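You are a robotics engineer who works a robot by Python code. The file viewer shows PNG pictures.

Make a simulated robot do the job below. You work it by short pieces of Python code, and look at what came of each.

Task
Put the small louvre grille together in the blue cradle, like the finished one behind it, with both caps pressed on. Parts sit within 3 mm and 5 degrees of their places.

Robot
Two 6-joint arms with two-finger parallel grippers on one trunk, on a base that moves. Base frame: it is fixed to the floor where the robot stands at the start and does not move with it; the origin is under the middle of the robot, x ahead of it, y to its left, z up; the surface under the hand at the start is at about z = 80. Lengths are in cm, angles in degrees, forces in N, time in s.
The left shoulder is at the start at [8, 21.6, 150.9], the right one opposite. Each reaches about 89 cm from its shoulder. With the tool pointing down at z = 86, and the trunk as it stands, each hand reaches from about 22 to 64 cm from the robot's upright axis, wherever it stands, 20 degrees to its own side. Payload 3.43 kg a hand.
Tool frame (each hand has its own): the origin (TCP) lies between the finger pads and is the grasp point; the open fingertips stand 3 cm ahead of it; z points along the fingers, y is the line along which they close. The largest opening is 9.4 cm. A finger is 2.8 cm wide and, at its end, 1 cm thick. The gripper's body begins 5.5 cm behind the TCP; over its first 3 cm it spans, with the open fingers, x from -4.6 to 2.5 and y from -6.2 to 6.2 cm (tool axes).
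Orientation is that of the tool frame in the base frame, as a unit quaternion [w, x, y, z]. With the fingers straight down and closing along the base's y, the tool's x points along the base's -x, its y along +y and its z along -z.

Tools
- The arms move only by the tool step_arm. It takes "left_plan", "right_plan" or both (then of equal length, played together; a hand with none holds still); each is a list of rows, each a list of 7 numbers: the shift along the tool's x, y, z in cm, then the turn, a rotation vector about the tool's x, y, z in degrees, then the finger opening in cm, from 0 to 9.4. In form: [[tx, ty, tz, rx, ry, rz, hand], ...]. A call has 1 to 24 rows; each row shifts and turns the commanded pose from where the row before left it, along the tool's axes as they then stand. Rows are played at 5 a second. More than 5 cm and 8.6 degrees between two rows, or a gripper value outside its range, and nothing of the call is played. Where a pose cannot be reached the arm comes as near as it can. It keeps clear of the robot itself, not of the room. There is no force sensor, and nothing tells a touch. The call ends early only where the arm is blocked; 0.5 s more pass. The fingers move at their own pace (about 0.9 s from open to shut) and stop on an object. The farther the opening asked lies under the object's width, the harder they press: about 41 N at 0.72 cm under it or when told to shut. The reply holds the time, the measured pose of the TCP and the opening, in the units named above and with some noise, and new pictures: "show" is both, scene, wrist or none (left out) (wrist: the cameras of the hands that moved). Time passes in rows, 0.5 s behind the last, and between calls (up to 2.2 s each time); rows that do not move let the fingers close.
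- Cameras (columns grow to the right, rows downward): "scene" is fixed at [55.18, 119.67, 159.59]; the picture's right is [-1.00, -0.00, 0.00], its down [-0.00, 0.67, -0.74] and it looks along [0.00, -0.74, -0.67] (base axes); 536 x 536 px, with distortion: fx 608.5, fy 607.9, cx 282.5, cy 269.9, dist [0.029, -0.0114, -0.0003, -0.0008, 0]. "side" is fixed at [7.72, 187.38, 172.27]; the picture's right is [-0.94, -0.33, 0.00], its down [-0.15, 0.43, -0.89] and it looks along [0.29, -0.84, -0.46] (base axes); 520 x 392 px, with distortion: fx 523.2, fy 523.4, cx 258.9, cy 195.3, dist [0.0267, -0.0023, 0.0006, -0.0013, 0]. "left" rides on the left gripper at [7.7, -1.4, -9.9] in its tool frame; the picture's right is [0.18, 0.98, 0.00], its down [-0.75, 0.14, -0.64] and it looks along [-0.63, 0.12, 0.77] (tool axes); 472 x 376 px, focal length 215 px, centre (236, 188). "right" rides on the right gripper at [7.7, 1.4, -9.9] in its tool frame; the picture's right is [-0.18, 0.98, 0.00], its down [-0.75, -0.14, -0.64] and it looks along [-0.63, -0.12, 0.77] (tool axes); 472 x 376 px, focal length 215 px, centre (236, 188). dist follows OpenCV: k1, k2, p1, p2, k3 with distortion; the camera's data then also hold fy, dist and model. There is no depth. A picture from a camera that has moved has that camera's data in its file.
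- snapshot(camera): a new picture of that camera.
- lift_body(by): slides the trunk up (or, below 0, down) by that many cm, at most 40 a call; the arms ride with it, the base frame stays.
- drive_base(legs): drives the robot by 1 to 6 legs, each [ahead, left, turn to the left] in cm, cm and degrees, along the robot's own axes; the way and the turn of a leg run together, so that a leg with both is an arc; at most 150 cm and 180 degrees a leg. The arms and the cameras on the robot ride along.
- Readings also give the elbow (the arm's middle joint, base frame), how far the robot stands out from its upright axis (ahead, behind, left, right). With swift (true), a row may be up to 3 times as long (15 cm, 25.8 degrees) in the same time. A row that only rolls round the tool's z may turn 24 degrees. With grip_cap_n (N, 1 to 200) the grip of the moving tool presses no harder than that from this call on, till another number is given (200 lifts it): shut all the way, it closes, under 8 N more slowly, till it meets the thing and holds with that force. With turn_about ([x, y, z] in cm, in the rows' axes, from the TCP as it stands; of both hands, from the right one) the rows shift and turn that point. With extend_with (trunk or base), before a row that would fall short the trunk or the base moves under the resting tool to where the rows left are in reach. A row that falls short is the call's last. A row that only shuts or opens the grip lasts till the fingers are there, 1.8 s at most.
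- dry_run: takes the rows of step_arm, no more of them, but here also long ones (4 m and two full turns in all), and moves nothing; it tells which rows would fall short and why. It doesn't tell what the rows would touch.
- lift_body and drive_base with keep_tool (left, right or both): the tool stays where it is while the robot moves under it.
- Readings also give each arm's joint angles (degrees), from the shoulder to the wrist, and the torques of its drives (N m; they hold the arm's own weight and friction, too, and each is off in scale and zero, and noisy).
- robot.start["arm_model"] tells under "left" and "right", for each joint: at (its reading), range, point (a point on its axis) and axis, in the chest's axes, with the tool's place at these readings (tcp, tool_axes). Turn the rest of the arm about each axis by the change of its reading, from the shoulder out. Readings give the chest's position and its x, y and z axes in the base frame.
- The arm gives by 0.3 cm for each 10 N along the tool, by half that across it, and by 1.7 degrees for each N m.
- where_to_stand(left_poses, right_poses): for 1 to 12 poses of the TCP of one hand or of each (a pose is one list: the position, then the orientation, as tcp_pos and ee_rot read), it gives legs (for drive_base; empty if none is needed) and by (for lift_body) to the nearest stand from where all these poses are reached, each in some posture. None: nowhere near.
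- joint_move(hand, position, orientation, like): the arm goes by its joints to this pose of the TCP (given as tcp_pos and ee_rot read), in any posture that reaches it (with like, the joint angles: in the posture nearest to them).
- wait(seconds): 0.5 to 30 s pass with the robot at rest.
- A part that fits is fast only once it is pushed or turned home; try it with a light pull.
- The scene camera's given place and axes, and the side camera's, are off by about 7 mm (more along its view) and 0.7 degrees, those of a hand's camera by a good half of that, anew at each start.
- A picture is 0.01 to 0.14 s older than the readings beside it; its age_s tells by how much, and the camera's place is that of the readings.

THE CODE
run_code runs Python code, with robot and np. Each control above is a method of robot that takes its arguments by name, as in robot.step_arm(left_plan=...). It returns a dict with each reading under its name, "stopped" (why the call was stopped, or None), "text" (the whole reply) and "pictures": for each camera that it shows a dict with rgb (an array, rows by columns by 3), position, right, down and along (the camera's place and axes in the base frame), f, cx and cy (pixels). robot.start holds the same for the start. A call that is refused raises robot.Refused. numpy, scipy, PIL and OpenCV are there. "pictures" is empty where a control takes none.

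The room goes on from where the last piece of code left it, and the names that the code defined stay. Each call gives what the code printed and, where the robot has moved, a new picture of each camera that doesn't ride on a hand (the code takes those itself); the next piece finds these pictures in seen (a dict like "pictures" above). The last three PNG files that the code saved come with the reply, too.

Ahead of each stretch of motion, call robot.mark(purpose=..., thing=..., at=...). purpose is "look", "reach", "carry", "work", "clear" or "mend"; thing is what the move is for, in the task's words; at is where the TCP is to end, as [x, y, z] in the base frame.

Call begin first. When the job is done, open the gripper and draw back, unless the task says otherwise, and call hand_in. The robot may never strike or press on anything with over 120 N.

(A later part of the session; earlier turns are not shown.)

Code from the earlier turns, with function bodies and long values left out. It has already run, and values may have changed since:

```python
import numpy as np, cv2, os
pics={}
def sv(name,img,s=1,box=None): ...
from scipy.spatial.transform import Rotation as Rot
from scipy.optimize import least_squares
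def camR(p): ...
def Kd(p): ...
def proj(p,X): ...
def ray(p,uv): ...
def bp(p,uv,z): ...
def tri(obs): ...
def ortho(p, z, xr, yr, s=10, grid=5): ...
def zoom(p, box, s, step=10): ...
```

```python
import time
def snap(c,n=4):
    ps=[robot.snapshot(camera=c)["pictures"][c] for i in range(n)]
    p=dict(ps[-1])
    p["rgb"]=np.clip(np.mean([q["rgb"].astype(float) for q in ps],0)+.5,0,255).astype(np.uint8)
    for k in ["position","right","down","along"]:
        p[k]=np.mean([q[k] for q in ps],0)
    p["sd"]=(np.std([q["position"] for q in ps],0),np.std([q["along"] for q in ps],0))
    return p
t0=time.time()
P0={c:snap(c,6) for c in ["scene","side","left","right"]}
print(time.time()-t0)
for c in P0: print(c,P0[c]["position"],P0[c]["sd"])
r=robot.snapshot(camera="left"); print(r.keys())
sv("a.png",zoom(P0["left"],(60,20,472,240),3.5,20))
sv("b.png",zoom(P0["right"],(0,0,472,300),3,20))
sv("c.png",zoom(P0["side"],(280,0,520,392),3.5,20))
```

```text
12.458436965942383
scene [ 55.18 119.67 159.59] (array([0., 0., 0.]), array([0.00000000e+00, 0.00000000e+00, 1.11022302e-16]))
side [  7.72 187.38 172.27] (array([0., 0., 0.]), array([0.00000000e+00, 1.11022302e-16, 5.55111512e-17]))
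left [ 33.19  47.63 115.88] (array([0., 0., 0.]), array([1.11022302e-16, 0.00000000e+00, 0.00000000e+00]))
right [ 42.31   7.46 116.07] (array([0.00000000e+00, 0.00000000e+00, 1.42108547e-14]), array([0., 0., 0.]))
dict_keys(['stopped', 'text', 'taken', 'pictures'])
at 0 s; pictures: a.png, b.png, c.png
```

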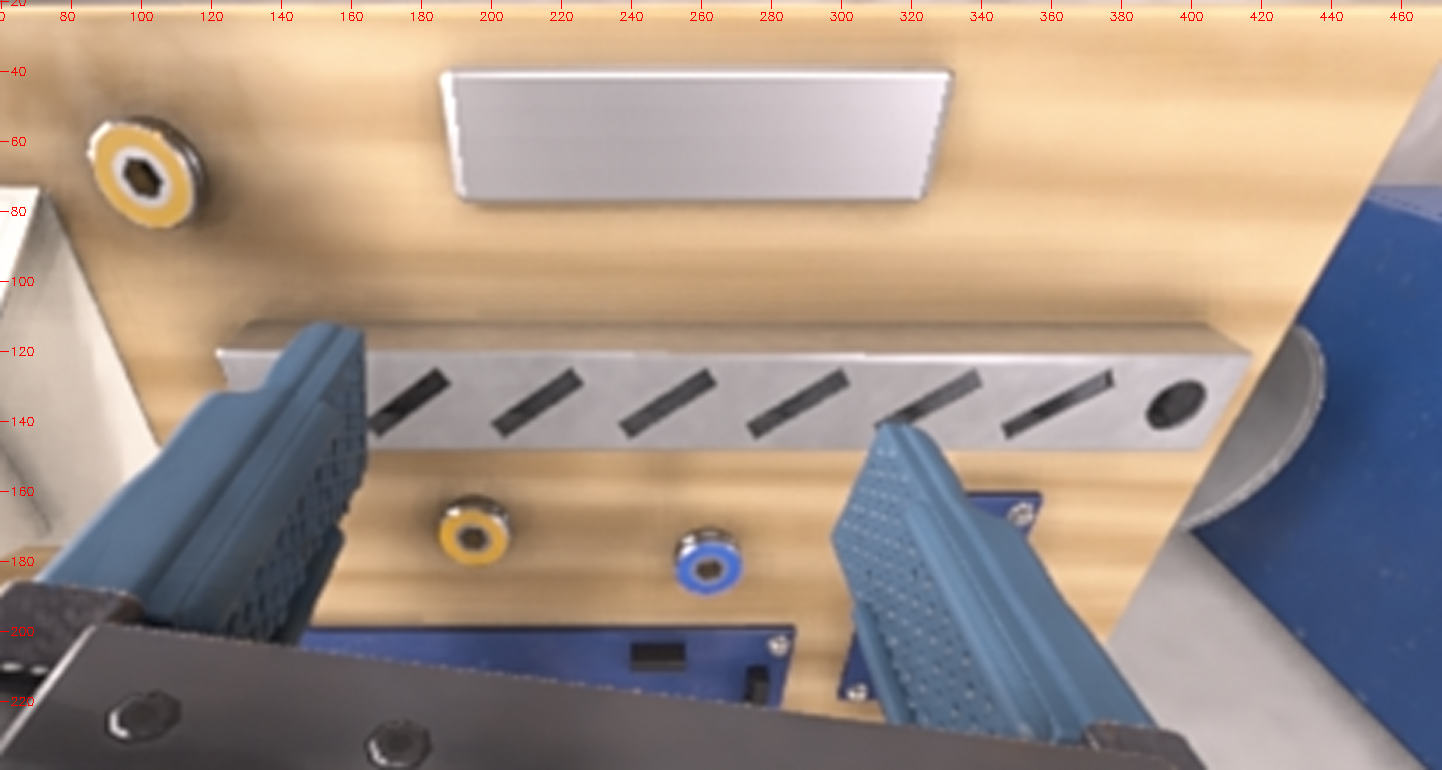

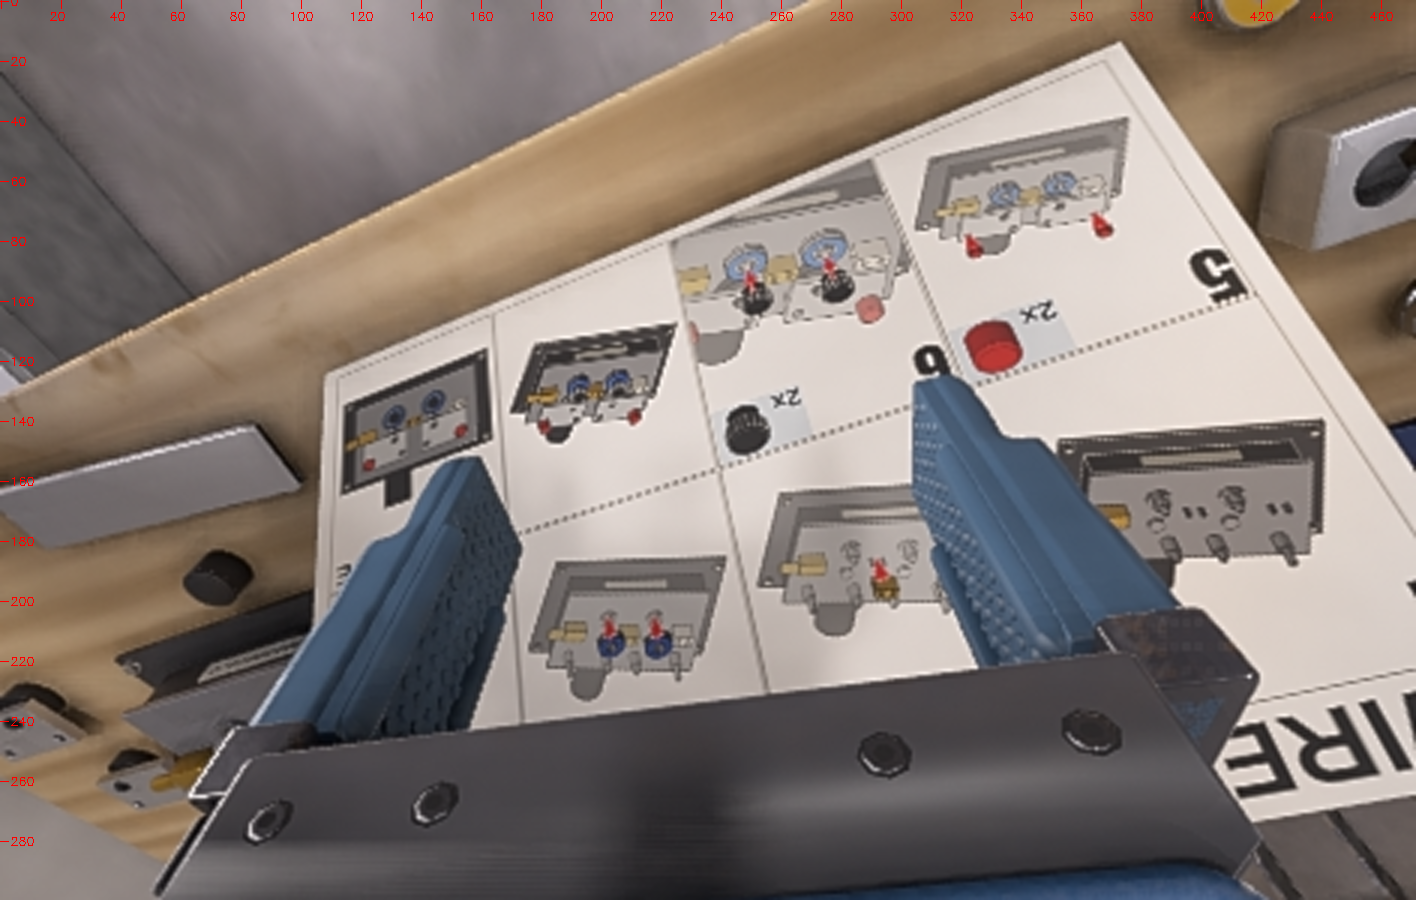

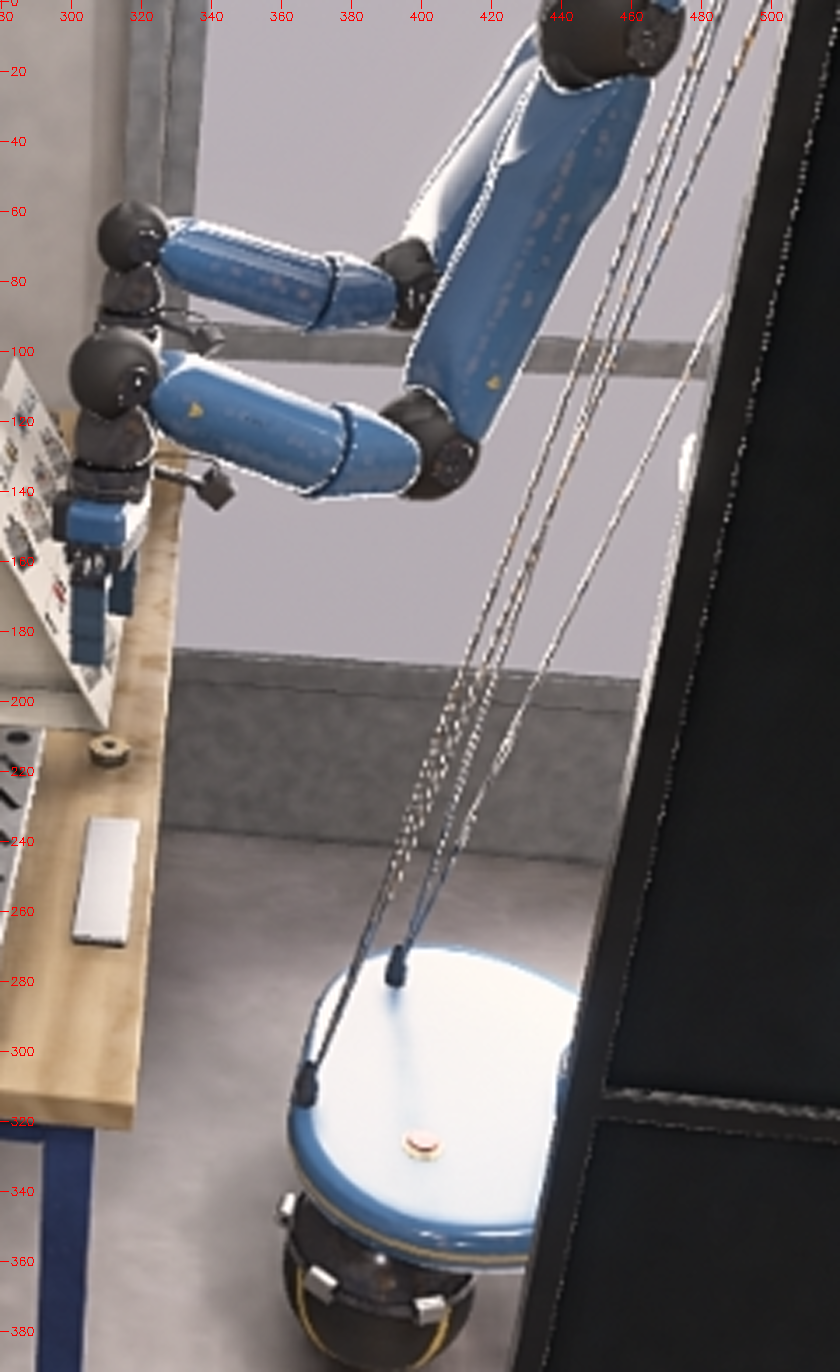

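```python
print(robot.start["left_tcp_pos"],robot.start["left_ee_rot"],robot.start["left_joint angles"])
def blob(p,uv,rad,dark=True,frac=0.5):
    g=cv2.cvtColor(p["rgb"],cv2.COLOR_RGB2GRAY).astype(np.float32)
    S=6;u,v=uv; x0=int(u-rad[0]);y0=int(v-rad[1])
    c=cv2.resize(g[y0:int(v+rad[1])+1,x0:int(u+rad[0])+1],None,fx=S,fy=S,interpolation=cv2.INTER_CUBIC)
    if not dark:c=-c
    cu,cv_=int((u-x0+.5)*S),int((v-y0+.5)*S)
    lo=np.median(c[cv_-4:cv_+5,cu-4:cu+5]); hi=np.percentile(c,70)
    m=(c<lo+(hi-lo)*frac).astype(np.uint8)
    n,l=cv2.connectedComponents(m); k=l[cv_,cu]
    ys,xs=np.nonzero(l==k)
    return np.array([x0+(xs.mean()+.5)/S-.5,y0+(ys.mean()+.5)/S-.5])
def Z(box,s): return lambda c,r:np.array([box[0]+c/s-.5,box[1]+r/s-.5])
zs=Z((150,230),5); zd=Z((130,170),7); zl=Z((60,20),3.5); zr=Z((0,0),3); zd2=Z((280,0),3.5)
O={} # name -> list of (view, uv)
def add(n,v,uv): O.setdefault(n,[]).append((v,np.array(uv,float)))
V={"scene":dict(P0["scene"],cam="scene"),"side":dict(P0["side"],cam="side"),"L0":dict(P0["left"],cam="left"),"R0":dict(P0["right"],cam="right")}
for n,a,b,c in [("hR",(781,148),(1086,285),None),("s6",(812,250),(1074,341),(409,402)),("s5",(848,370),(1060,404),(538,403)),("s4",(887,500),(1043,473),(668,403)),("s3",(931,642),(1026,546),(798,404)),("s2",(978,797),(1008,623),None),("s1",(1028,969),(989,706),(1058,405)),("hL",(1080,1141),(970,787),(1176,405))]:
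    for vn,z,q,rad in [("scene",zs,a,(17,15)),("side",zd,b,(7,6)),("L0",zl,c,(18,12))]:
        if q is None: continue
        uv=z(*q); print(n,vn,uv.round(1),(blob(V[vn],uv,rad)-uv).round(2))
        add(n,vn,uv)
add("rolY1","scene",zs(981,97));add("rolY1","side",zd(1268,300));add("rolY1","L0",zl(143,178))
add("rolY2","scene",zs(558,360));add("rolY2","side",zd(876,386));add("rolY2","L0",zl(473,538))
add("rolB1","side",zd(778,533));add("rolB1","L0",zl(708,569))
add("hb1","scene",zs(759,1143));add("hb1","side",zd(781,780));add("hb1","L0",zl(1021,515))
add("hb2","scene",zs(717,957));add("hb2","side",zd(811,690))
add("hb3","scene",zs(232,1228));add("hb3","side",zd(431,746));add("hb3","L0",zl(857,693))
add("cb1","side",zd(605,594));add("cb1","L0",zl(779,645))
add("cb2","scene",zs(112,874));add("cb2","side",zd(442,579))
add("pTop1","scene",zs(297,604));add("pTop1","side",zd(515,248))
add("pTop2","scene",zs(599,564));add("pTop2","side",zd(693,263))
add("signBL","scene",zs(934,36));add("signBL","side",zd(1264,268));add("signBL","L0",zl(40,187));add("signBL","R0",zr(1121,42))
for n in O: 
    X,e=tri([(V[v],uv) for v,uv in O[n]]); print(n,X.round(2),e)
```

```text
[40.78, 49.06, 106.03] [0.0, 0.0, 1.0, 0.0] [39.9, 14.1, 0.0, 100.7, 0.0, -114.8, -39.9]
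hR scene [305.7 259.1] [-0.17  0.14]
hR side [284.6 210.2] [-0.01  0.08]
s6 scene [311.9 279.5] [-0.11  0.02]
s6 side [282.9 218.2] [0.02 0.15]
s6 L0 [176.4 134.4] [-8.07  0.1 ]
s5 scene [319.1 303.5] [ 0.01 -0.  ]
s5 side [280.9 227.2] [-0.14  0.1 ]
s5 L0 [213.2 134.6] [-0.21  0.17]
s4 scene [326.9 329.5] [-0.03 -0.09]
s4 side [278.5 237.1] [0.07 0.15]
s4 L0 [250.4 134.6] [0.09 0.15]
s3 scene [335.7 357.9] [0.04 0.09]
s3 side [276.1 247.5] [0.06 0.05]
s3 L0 [287.5 134.9] [0.05 0.02]
s2 scene [345.1 388.9] [0.29 0.38]
s2 side [273.5 258.5] [0.08 0.13]
s1 scene [355.1 423.3] [0.18 0.01]
s1 side [270.8 270.4] [0.08 0.07]
s1 L0 [361.8 135.2] [-0.21  0.03]
hL scene [365.5 457.7] [0.16 0.08]
hL side [268.1 281.9] [0.02 0.02]
hL L0 [395.5 135.2] [-0.06 -0.03]
hR [51.22 34.85 84.7 ] [array([-0.9,  1.3]), array([ 0.6, -0.6])]
s6 [49.99 41.12 85.1 ] [array([0.8, 2.6]), array([ 0.5, -0.5]), array([-1.5,  1.9])]
s5 [48.97 46.81 84.97] [array([0.6, 2. ]), array([ 0.5, -0.4]), array([-1.1,  1.5])]
s4 [47.96 52.55 84.79] [array([0.4, 1.8]), array([ 0.6, -0.4]), array([-1. ,  1.4])]
s3 [46.93 58.35 84.66] [array([0.1, 1.5]), array([ 0.6, -0.4]), array([-0.7,  1.1])]
s2 [45.98 64.02 84.47] [array([-0.7,  0.9]), array([ 0.5, -0.3])]
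s1 [44.87 70.02 84.45] [array([0.1, 0.9]), array([ 0.5, -0.2]), array([-0.6,  0.9])]
hL [43.91 75.36 84.36] [array([0.1, 0.7]), array([ 0.5, -0.1]), array([-0.6,  0.9])]
rolY1 [43.14 30.47 83.14] [array([0.2, 2.7]), array([ 0.3, -0.9]), array([-1.6,  0.7])]
rolY2 [58.99 44.08 82.47] [array([0.8, 2.8]), array([ 0.5, -0.4]), array([-1.5,  1.7])]
rolB1 [58.84 57.67 82.07] [array([0.5, 0.5]), array([-0.3,  1.1])]
hb1 [52.51 73.8  81.44] [array([0.7, 1.1]), array([0.7, 0.1]), array([-0.9,  1.4])]
hb2 [53.74 67.5  81.45] [array([-0.1,  0.1]), array([ 0., -0.])]
hb3 [69.04 73.08 78.34] [array([-7.6, -9.2]), array([0.1, 1.1]), array([ 4.4, -3.9])]
cb1 [64.59 63.94 81.42] [array([0.7, 0.7]), array([-0.3,  1.3])]
cb2 [72.4  64.4  81.12] [array([-0.7,  0.6]), array([ 0.4, -0.2])]
pTop1 [ 64.1   72.38 103.45] [array([-0.2,  0.2]), array([ 0.1, -0. ])]
pTop2 [ 56.94  71.22 103.51] [array([-0.5,  0.5]), array([ 0.3, -0.2])]
signBL [45.06 24.56 81.24] [array([-2.7,  2.9]), array([-0.5, -0.1]), array([-5.9,  1.3]), array([ 3.7, -9.9])]
at 0 s; pictures: none, as the robot has not moved
```

```python
sv("a.png",zoom(P0["scene"],(50,20,310,240),5.5))
sv("b.png",zoom(P0["side"],(150,95,310,210),9))
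sv("c.png",zoom(P0["scene"],(0,140,220,510),4))
```

```text
at 0 s; pictures: a.png, b.png, c.png
```

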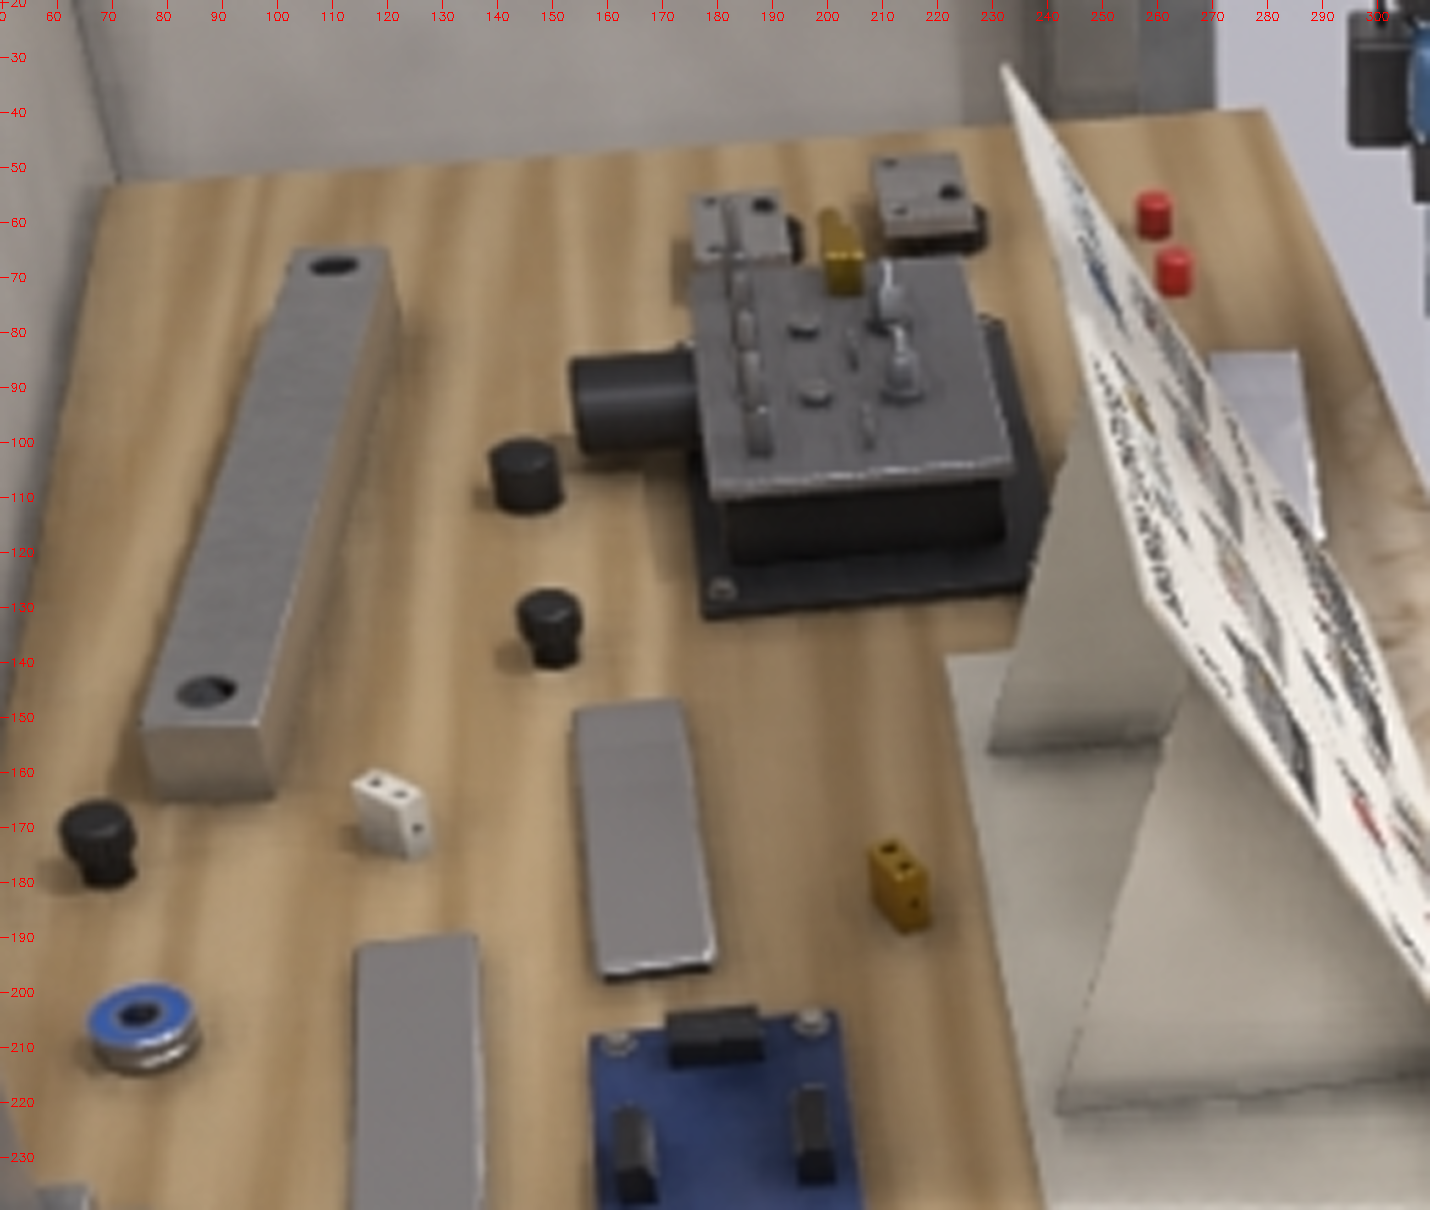

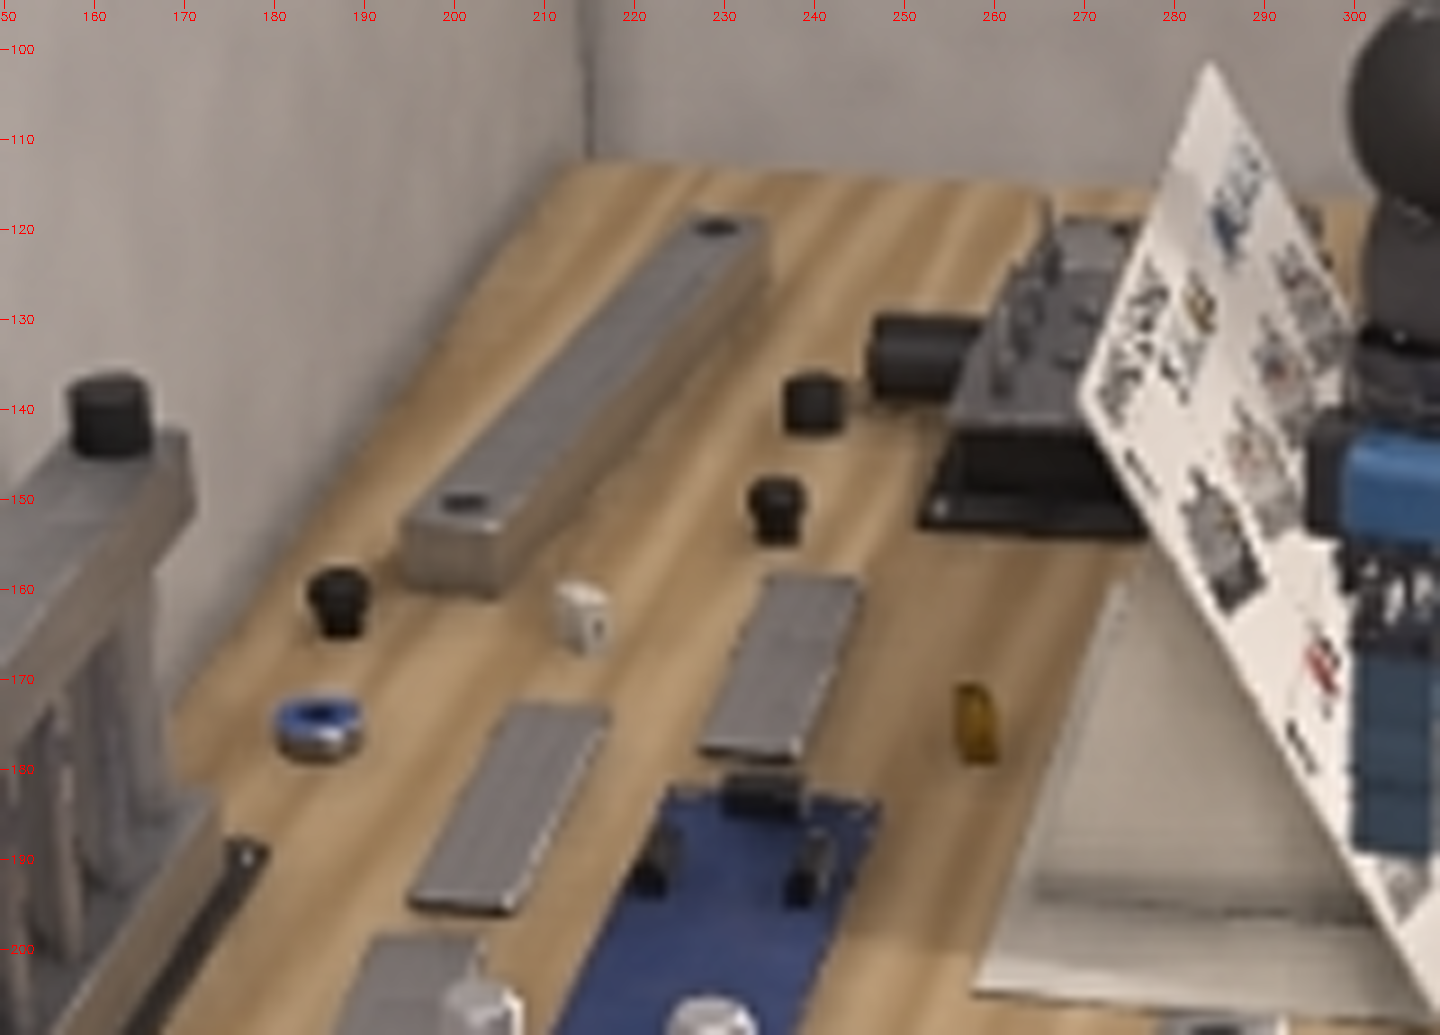

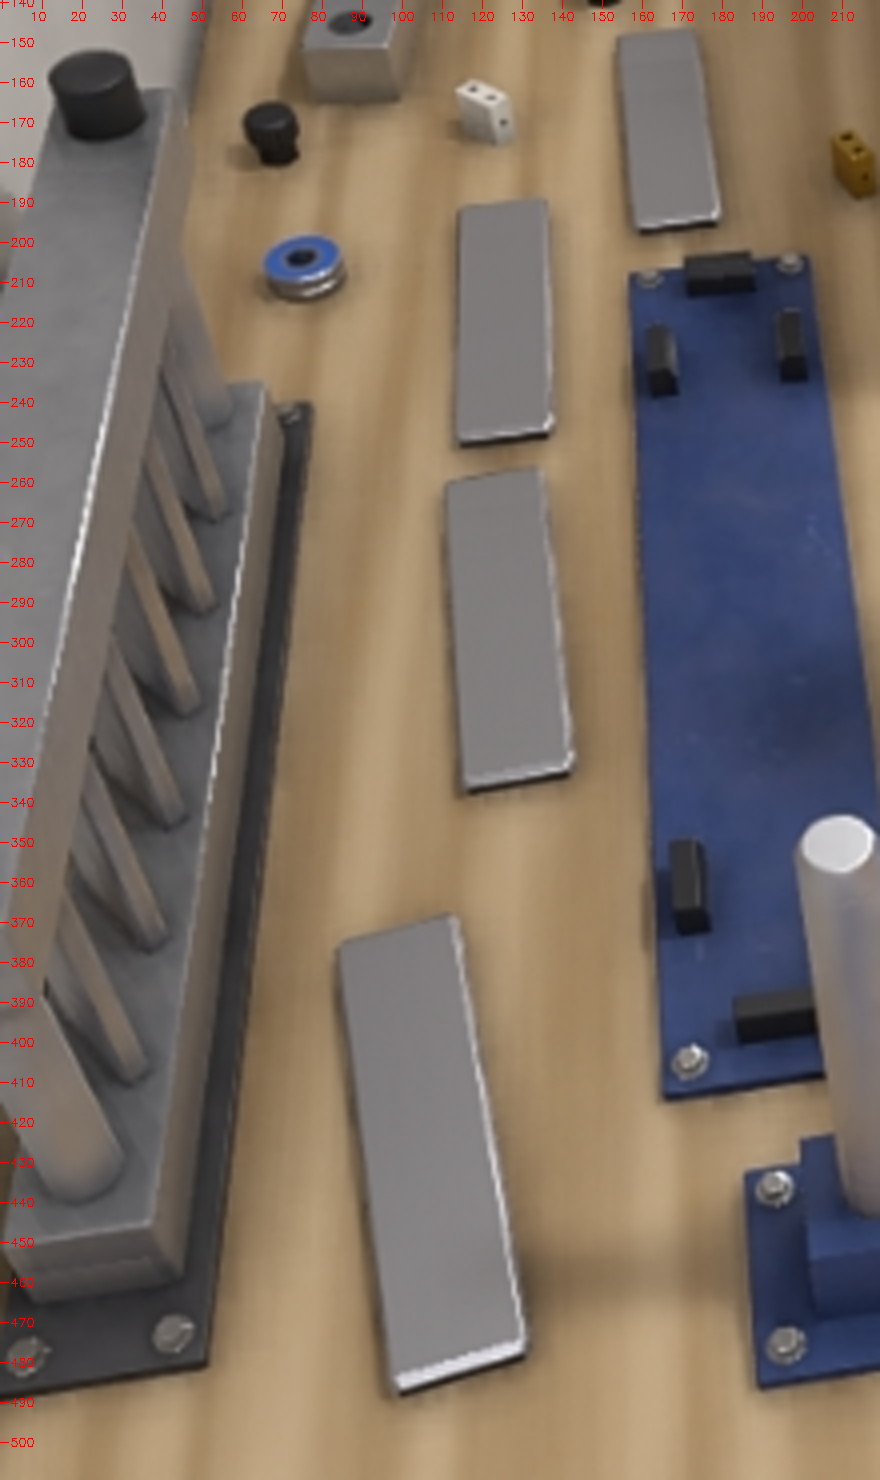

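```python
za=Z((50,20),5.5); zb=Z((150,95),9); zc=Z((0,140),4)
O["hb3"]=[o for o in O["hb3"] if o[0]!="L0"]
add("hb4","scene",zs(218,1034)); add("hb4","L0",zl(857,693))
O["signBL"]=[o for o in O["signBL"] if o[0]!="scene"]; add("signBL","scene",zs(933,37))
add("tH1","scene",za(207,691));add("tH1","side",zb(464,502))
add("tH2","scene",za(333,265));add("tH2","side",zb(716,228))
add("rolB2","scene",za(139,1014));add("rolB2","side",zb(319,714))
add("signTR","scene",za(1003,62));add("signTR","side",zb(1211,60))
add("signTL","scene",za(1145,597));add("signTL","side",zb(1078,402))
add("cap1c","scene",za(526,476));add("cap1c","side",zb(814,404))
add("knob1","scene",za(550,627));add("knob1","side",zb(777,510))
add("knob2","scene",za(99,842));add("knob2","side",zb(339,601))
add("fcap","scene",zc(97,95));add("fcap","side",zb(110,416))
add("fb1","scene",zc(290,413));add("fb1","side",zb(245,854))
add("wfb","scene",za(721,588));add("wfb","side",zb(941,507))
add("cb3","scene",za(617,1042));
add("cb4","scene",za(811,1020));
add("tabFR","scene",za(1268,108))
add("tabBR","scene",za(104,186));add("tabBR","side",zb(567,161))
add("armH1","scene",za(950,191));add("armH1","R0",zr(13,720))
add("armH2","scene",za(764,205));add("armH2","R0",zr(123,786))
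add("sl6c","scene",za(1326,541));add("sl6c","R0",zr(254,426))
add("signBase","scene",zs(459,97));add("signBase","side",zd(897,246))
ZG={"railtop":["hR","s6","s5","s4","s3","s2","s1","hL"],"roll":["rolY1","rolY2","rolB1","rolB2"],"bolt":["hb1","hb2","hb3","hb4","cb1","cb2","cb3","cb4"],"toprail":["tH1","tH2"],"table":["tabFR","tabBR"],"signtop":["signTR","signTL"],"arm":["armH1","armH2"],"post":["pTop1","pTop2"]}
SIG={"signBL":1.2,"sl6c":1.5,"armH1":1,"armH2":1,"tabBR":1,"tabFR":1,"signBase":1,"signTR":1,"signTL":1}
CAMS=["scene","side","left","right"]
def corr(p,c,dv=None):
    R=camR(p); q=dict(p)
    q["position"]=p["position"]+R.T@c[:3]
    R2=Rot.from_rotvec(np.radians(c[3:6])).as_matrix().T@R
    if dv is not None:
        q["position"]=q["position"]+dv[:3]; R2=R2@Rot.from_rotvec(np.radians(dv[3:])).as_matrix().T
    q["right"],q["down"],q["along"]=R2
    return q
CC={c:np.zeros(6) for c in CAMS}; DV={}; PT={}
PRI={"scene":[.6,.6,1,.7,.7,.7],"side":[.6,.6,1,.7,.7,.7],"left":[.35]*3+[.4]*3,"right":[.35]*3+[.4]*3}
def CV(v): return corr(V[v],CC[V[v]["cam"]],DV.get(v))
def BA(extra=None,verbose=True):
    names=[n for n in O if len(O[n])>1 or any(n in g for g in ZG.values())]
    hv=[v for v in V if V[v]["cam"] in("left","right") and any(o[0]==v for n in names for o in O[n])]
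    for n in names:
        if n not in PT: PT[n]=tri([(CV(v),uv) for v,uv in O[n]])[0] if len(O[n])>1 else bp(CV(O[n][0][0]),O[n][0][1],81)
    x0=np.concatenate([CC[c] for c in CAMS]+[DV.get(v,np.zeros(6)) for v in hv]+[PT[n] for n in names])
    byv={}
    for i,n in enumerate(names):
        for v,uv in O[n]: byv.setdefault(v,[]).append((i,uv,SIG.get(n,.35)))
    byv={v:(np.array([a[0] for a in l]),np.array([a[1] for a in l]),np.array([a[2] for a in l])) for v,l in byv.items()}
    def un(x):
        cc={c:x[6*i:6*i+6] for i,c in enumerate(CAMS)}; k=24
        dv={v:x[k+6*i:k+6*i+6] for i,v in enumerate(hv)}; k+=6*len(hv)
        return cc,dv,x[k:].reshape(-1,3)
    def f(x):
        cc,dv,X=un(x); r=[]
        for v,(ii,uv,sg) in byv.items():
            r.append(((proj(corr(V[v],cc[V[v]["cam"]],dv.get(v)),X[ii])-uv)/sg[:,None]).ravel())
        for c in CAMS: r.append(cc[c]/PRI[c])
        for v in hv: r.append(dv[v]/np.array(V[v].get("sig",[.08]*3+[.08]*3)))
        for g,l in ZG.items():
            z=np.array([X[names.index(n),2] for n in l if n in names]); r.append((z-z.mean())/.03)
        if extra: r.append(extra(cc,dv,dict(zip(names,X))))
        return np.concatenate(r)
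    s=least_squares(f,x0,loss="soft_l1",f_scale=2)
    cc,dv,X=un(s.x); CC.update(cc); DV.update(dv); PT.update(zip(names,X))
    C=np.linalg.inv(s.jac.T@s.jac); sd=np.sqrt(np.diag(C))
    for i,c in enumerate(CAMS): print(c,CC[c].round(2),"+-",sd[6*i:6*i+6].round(2))
    for v in hv: print(v,DV[v].round(2))
    for i,n in enumerate(names):
        e={v:(proj(CV(v),PT[n])-uv).round(1).tolist() for v,uv in O[n]}
        if verbose or max(np.abs(list(e.values())).ravel())>2.5*SIG.get(n,.35): print(n,PT[n].round(2),sd[24+6*len(hv)+3*i:][:3].round(2),e)
    print("cost",s.cost)
BA()
```

```text
scene [ 0.13  0.26  0.53 -0.46 -0.47 -0.21] +- [0.36 0.38 0.53 0.17 0.2  0.25]
side [-0.14  0.08 -0.33 -0.15 -0.16  0.01] +- [0.47 0.43 0.86 0.14 0.17 0.24]
left [-0.14  0.36 -0.03 -0.25 -0.03  0.04] +- [0.31 0.32 0.27 0.27 0.25 0.2 ]
right [-0.02 -0.27 -0.06  0.32  0.12 -0.05] +- [0.33 0.33 0.31 0.38 0.35 0.34]
L0 [ 0.01 -0.    0.01  0.   -0.01 -0.  ]
R0 [-0.01  0.   -0.01  0.    0.01  0.  ]
hR [51.89 35.43 83.99] [0.32 0.37 0.34] {'scene': [-0.0, 0.0], 'side': [0.1, 0.0]}
s6 [50.84 40.95 83.99] [0.31 0.34 0.34] {'scene': [0.2, 0.2], 'side': [0.0, 0.1], 'L0': [-0.2, 0.2]}
s5 [49.77 46.83 83.99] [0.3  0.32 0.34] {'scene': [0.1, -0.0], 'side': [-0.1, 0.1], 'L0': [-0.0, 0.0]}
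s4 [48.69 52.75 83.99] [0.3  0.31 0.34] {'scene': [0.1, -0.0], 'side': [0.0, -0.0], 'L0': [0.0, 0.1]}
s3 [47.6  58.68 83.99] [0.29 0.31 0.34] {'scene': [-0.1, -0.0], 'side': [0.1, -0.1], 'L0': [0.1, -0.1]}
s2 [46.5  64.59 83.99] [0.29 0.32 0.34] {'scene': [-0.1, 0.0], 'side': [0.1, -0.1]}
s1 [45.45 70.52 83.99] [0.29 0.32 0.34] {'scene': [0.0, 0.0], 'side': [-0.1, -0.1], 'L0': [-0.0, -0.0]}
hL [44.46 75.9  83.99] [0.29 0.33 0.34] {'scene': [0.0, 0.1], 'side': [-0.0, -0.1], 'L0': [-0.0, 0.0]}
rolY1 [43.98 29.68 81.59] [0.31 0.38 0.36] {'scene': [-0.2, -0.1], 'side': [0.1, -0.1], 'L0': [0.1, -0.1]}
rolY2 [59.89 44.12 81.59] [0.33 0.34 0.36] {'scene': [-0.0, 0.1], 'side': [-0.1, -0.2], 'L0': [-0.0, -0.1]}
rolB1 [59.65 57.83 81.59] [0.33 0.33 0.36] {'side': [-0.0, -0.1], 'L0': [0.0, -0.0]}
hb1 [53.1  74.33 81.04] [0.31 0.33 0.36] {'scene': [0.0, -0.0], 'side': [0.1, 0.0], 'L0': [-0.0, 0.1]}
hb2 [54.26 68.23 81.04] [0.31 0.33 0.37] {'scene': [0.1, -0.2], 'side': [-0.4, 0.3]}
hb3 [67.68 77.01 81.04] [0.34 0.35 0.37] {'scene': [-0.0, -0.1], 'side': [-0.0, 0.2]}
cb1 [65.39 64.19 81.03] [0.34 0.34 0.36] {'side': [0.1, -0.1], 'L0': [0.0, 0.1]}
cb2 [72.69 65.47 81.04] [0.36 0.35 0.37] {'scene': [-0.1, 0.0], 'side': [0.2, -0.0]}
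pTop1 [ 64.39  73.29 103.3 ] [0.31 0.37 0.34] {'scene': [0.0, -0.0], 'side': [-0.1, 0.1]}
pTop2 [ 57.3   72.01 103.3 ] [0.29 0.37 0.34] {'scene': [-0.0, 0.0], 'side': [0.0, -0.1]}
signBL [45.52 24.71 80.49] [0.33 0.37 0.39] {'side': [-0.2, 0.1], 'L0': [0.0, 0.2], 'R0': [-0.1, -0.3], 'scene': [-0.2, -0.1]}
hb4 [68.8  70.96 81.04] [0.35 0.35 0.37] {'scene': [-0.0, -0.0], 'L0': [0.1, -0.1]}
tH1 [101.85  -3.64  84.18] [0.72 1.27 0.74] {'scene': [0.0, -0.0], 'side': [-0.0, 0.0]}
tH2 [105.4  -44.61  84.18] [0.84 1.77 0.74] {'scene': [0.0, 0.0], 'side': [-0.0, -0.0]}
rolB2 [100.33  15.55  81.59] [0.53 0.59 0.37] {'scene': [0.1, -0.0], 'side': [-0.2, 0.0]}
signTR [ 67.8  -14.89 106.34] [0.52 1.61 0.64] {'scene': [-0.1, -0.0], 'side': [0.2, 0.3]}
signTL [ 60.42  27.1  106.33] [0.38 1.09 0.64] {'scene': [-0.0, 0.2], 'side': [0.1, -0.6]}
cap1c [ 93.06 -27.7   81.46] [0.71 1.6  0.81] {'scene': [0.0, -0.0], 'side': [-0.1, 0.1]}
knob1 [ 89.48 -13.45  81.61] [0.62 1.29 0.73] {'scene': [0.0, -0.0], 'side': [-0.0, 0.0]}
knob2 [104.94   4.02  81.71] [0.74 1.22 0.77] {'scene': [0.0, -0.0], 'side': [-0.0, 0.0]}
fcap [ 99.74  32.04 102.28] [0.65 0.94 0.6 ] {'scene': [-0.1, 0.1], 'side': [0.2, -0.1]}
fb1 [98.39 26.55 80.11] [0.59 0.8  0.65] {'scene': [-0.0, 0.0], 'side': [0.1, -0.0]}
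wfb [ 82.58 -18.41  80.78] [0.57 1.28 0.71] {'scene': [-0.0, 0.0], 'side': [0.0, -0.0]}
cb3 [81.92 16.43 81.04] [0.44 0.51 0.37] {'scene': [-0.0, 0.0]}
cb4 [74.64 14.96 81.04] [0.41 0.5  0.37] {'scene': [-0.0, 0.0]}
tabFR [ 58.14 -75.08  80.08] [0.69 6.5  2.58] {'scene': [-0.0, 0.0]}
tabBR [123.06 -63.48  80.08] [2.55 6.23 2.58] {'scene': [0.0, -0.1], 'side': [-0.1, 0.1]}
armH1 [ 75.01 -57.58  82.64] [0.72 1.89 0.93] {'scene': [0.3, -0.0], 'R0': [0.1, 0.3]}
armH2 [ 85.05 -55.75  82.64] [0.84 1.82 0.93] {'scene': [-0.3, -0.1], 'R0': [-0.0, -0.5]}
sl6c [ 54.75 -22.15  81.29] [0.49 1.02 0.92] {'scene': [-0.1, -0.1], 'R0': [0.0, -0.1]}
signBase [64.41 28.3  80.26] [0.43 1.21 0.99] {'scene': [0.0, -0.1], 'side': [-0.1, 0.1]}
cost 7.360109473111021
at 0 s; pictures: none, as the robot has not moved
```

```python
TH=np.radians(10.6); RT=Rot.from_euler('z',TH).as_matrix()
def W(a,b=None,z=None):
    v=np.array(a,float) if b is None else np.array([a,b,z],float)
    return v@RT.T
def T(x): return np.asarray(x,float)@RT
def orthoT(p,z,ar,br,s=20,grid=1,lab=2,alpha=.18):
    xs=ar[1]-(np.arange(int((ar[1]-ar[0])*s))+.5)/s; ys=br[1]-(np.arange(int((br[1]-br[0])*s))+.5)/s
    X,Y=np.meshgrid(xs,ys,indexing='ij')
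    uv=proj(p,W(np.stack([X,Y,np.full_like(X,z)],-1))).astype(np.float32)
    im=cv2.remap(p["rgb"],uv[...,0],uv[...,1],cv2.INTER_CUBIC)
    if grid:
        ov=im.copy()
        for x in np.arange(np.ceil(ar[0]/grid)*grid,ar[1],grid):
            r=int(round((ar[1]-x)*s)); cv2.line(ov,(0,r),(im.shape[1],r),(0,255,0),1)
        for y in np.arange(np.ceil(br[0]/grid)*grid,br[1],grid):
            c=int(round((br[1]-y)*s)); cv2.line(ov,(c,0),(c,im.shape[0]),(0,255,0),1)
        im=cv2.addWeighted(ov,alpha,im,1-alpha,0)
        for x in np.arange(np.ceil(ar[0]/lab)*lab,ar[1],lab):
            r=int(round((ar[1]-x)*s)); cv2.putText(im,"%g"%x,(2,r+4),0,0.42,(255,0,0),1)
        for y in np.arange(np.ceil(br[0]/lab)*lab,br[1],lab):
            c=int(round((br[1]-y)*s)); cv2.putText(im,"%g"%y,(c-8,12),0,0.42,(255,0,0),1)
    return im
for n in PT: print(n,T(PT[n]).round(2))
sv("a.png",np.vstack([orthoT(CV(v),83.99,(53,62),(21,71),30) for v in ["scene","L0","side"]]))
sv("b.png",np.vstack([orthoT(CV(v),80.8,(42,52),(32,56),50) for v in ["scene","L0"]]))
sv("c.png",np.vstack([orthoT(CV(v),82,(73,87),(-3,54),26) for v in ["scene","side","L0"]]))
```

```text
hR [57.52 25.28 83.99]
s6 [57.51 30.9  83.99]
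s5 [57.54 36.88 83.99]
s4 [57.56 42.89 83.99]
s3 [57.58 48.92 83.99]
s2 [57.58 54.93 83.99]
s1 [57.65 60.96 83.99]
hL [57.66 66.43 83.99]
rolY1 [48.69 21.09 81.59]
rolY2 [66.98 32.35 81.59]
rolB1 [69.27 45.87 81.59]
hb1 [65.87 63.29 81.04]
hb2 [65.88 57.08 81.04]
hb3 [80.69 63.25 81.04]
cb1 [76.08 51.07 81.03]
cb2 [83.49 50.98 81.04]
pTop1 [ 76.77  60.19 103.3 ]
pTop2 [ 69.57  60.24 103.3 ]
signBL [49.29 15.91 80.49]
hb4 [80.68 57.09 81.04]
tH1 [ 99.44 -22.31  84.18]
tH2 [ 95.4  -63.23  84.18]
rolB2 [101.48  -3.17  81.59]
signTR [ 63.91 -27.11 106.34]
signTL [ 64.37  15.53 106.33]
cap1c [ 86.37 -44.35  81.46]
knob1 [ 85.48 -29.68  81.61]
knob2 [103.89 -15.36  81.71]
fcap [103.93  13.15 102.28]
fb1 [101.6    8.    80.11]
wfb [ 77.78 -33.28  80.78]
cb3 [83.55  1.08 81.04]
cb4 [76.11  0.98 81.04]
tabFR [ 43.34 -84.49  80.08]
tabBR [109.28 -85.03  80.08]
armH1 [ 63.14 -70.39  82.64]
armH2 [ 73.34 -70.45  82.64]
sl6c [ 49.74 -31.84  81.29]
signBase [68.52 15.97 80.26]
at 0 s; pictures: a.png, b.png, c.png
```

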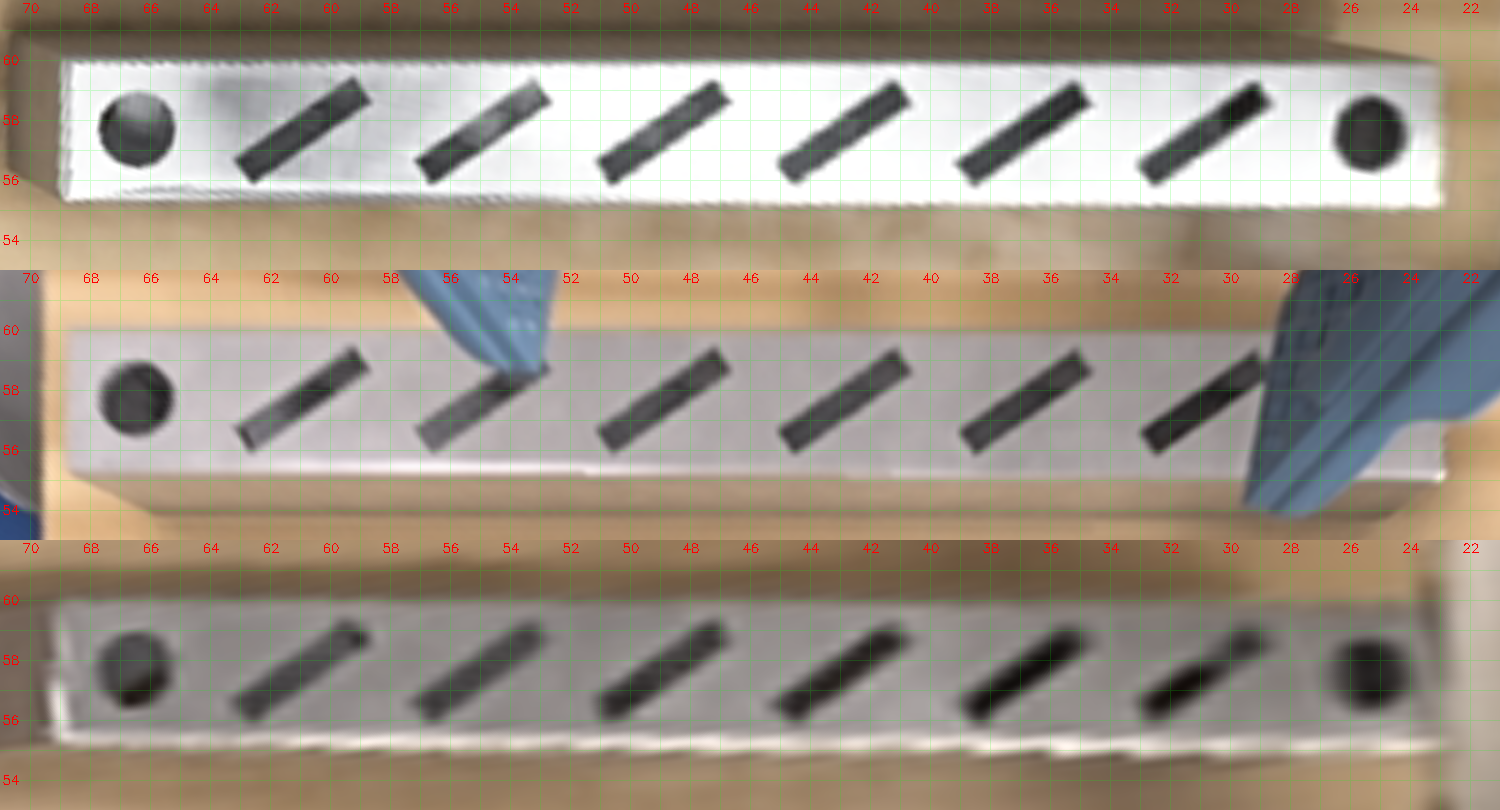

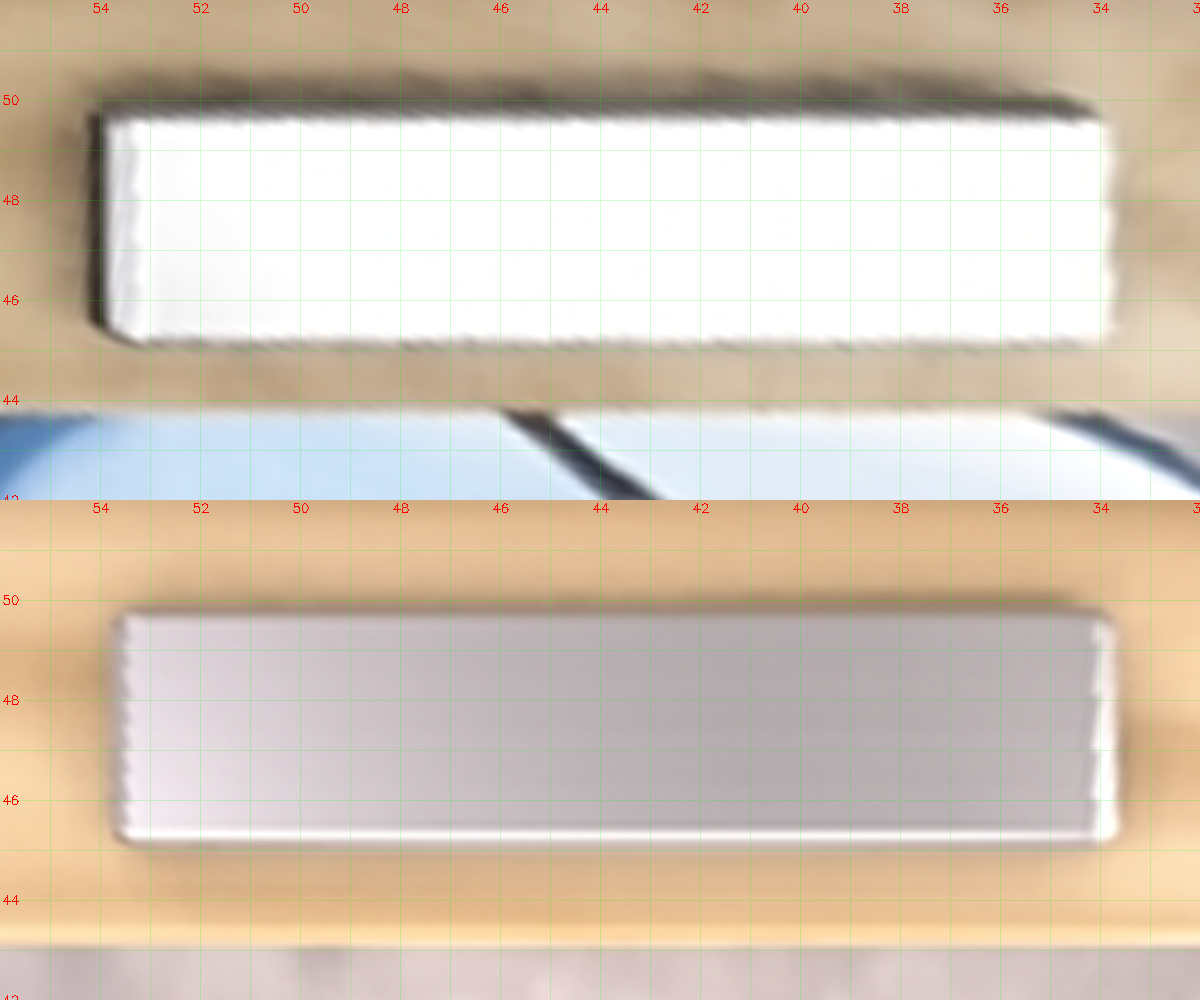

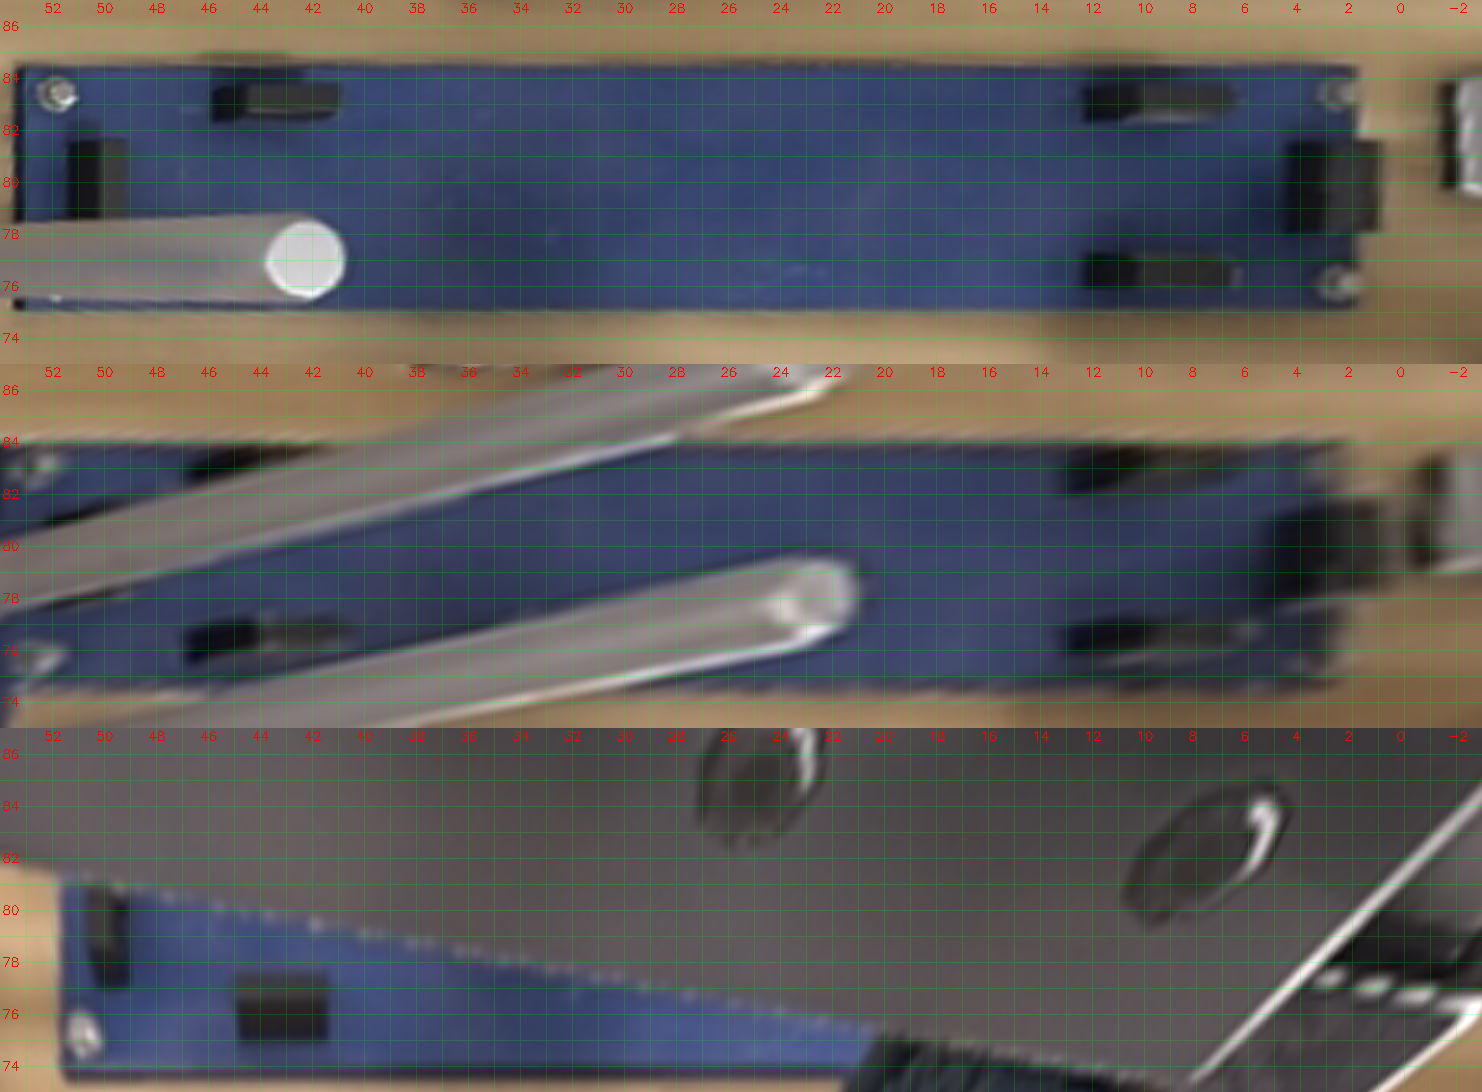

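```python
AM=robot.start["arm_model"]
def Rq(q): return Rot.from_quat([q[1],q[2],q[3],q[0]]).as_matrix()
def qR(R):
    q=Rot.from_matrix(R).as_quat(); return [q[3],q[0],q[1],q[2]]
def mark_pts(p,box,s,pts):
    im=zoom(p,box,s,20)
    for X in pts:
        u,v=proj(p,X); cv2.circle(im,(int((u-box[0]+.5)*s),int((v-box[1]+.5)*s)),3,(0,255,0),-1)
    return im
R0=Rq([0,0,1,0]); tl=np.array([40.8,49.02,106.0]); tr_=np.array([49.87,5.93,106.0])
pts=[tl+R0@np.array(v) for v in [(0,0,0),(1.4,4.7,3),(-1.4,4.7,3),(1.4,5.7,3),(-1.4,5.7,3),(7.7,-1.4,-9.9),(0,0,-20.5),(2.5,6.2,-5.5),(-4.6,6.2,-5.5)]]+[tr_+R0@np.array(v) for v in [(0,0,0),(1.4,4.7,3),(-1.4,4.7,3),(1.4,5.7,3),(-1.4,5.7,3),(7.7,1.4,-9.9),(0,0,-20.5)]]+[np.array([17.45,29.55,116.6])]
sv("a.png",mark_pts(CV("scene"),(280,0,536,270),5,pts))
sv("b.png",mark_pts(CV("side"),(280,40,430,210),7,pts))
sv("c.png",np.vstack([orthoT(CV("scene"),80.85,(76,100),(-30,66),15,1,2),orthoT(CV("side"),80.85,(76,100),(-30,66),15,1,2)]))
print("anchor",tri([(CV("scene"),(418,283)),(CV("side"),zd2(396,968))]))
print("estop",tri([(CV("scene"),(459.5,363.5)),(CV("side"),zd2(422,1141))]))
```

```text
anchor (array([ 15.1525648 , -15.35216969,  29.46750767]), [array([ 0.7, -1.1]), array([-0.6,  0.6])])
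estop (array([ 8.41289699, 14.627921  , 27.7400156 ]), [array([ 0.2, -0.3]), array([-0.2,  0.2])])
at 0 s; pictures: a.png, b.png, c.png
```

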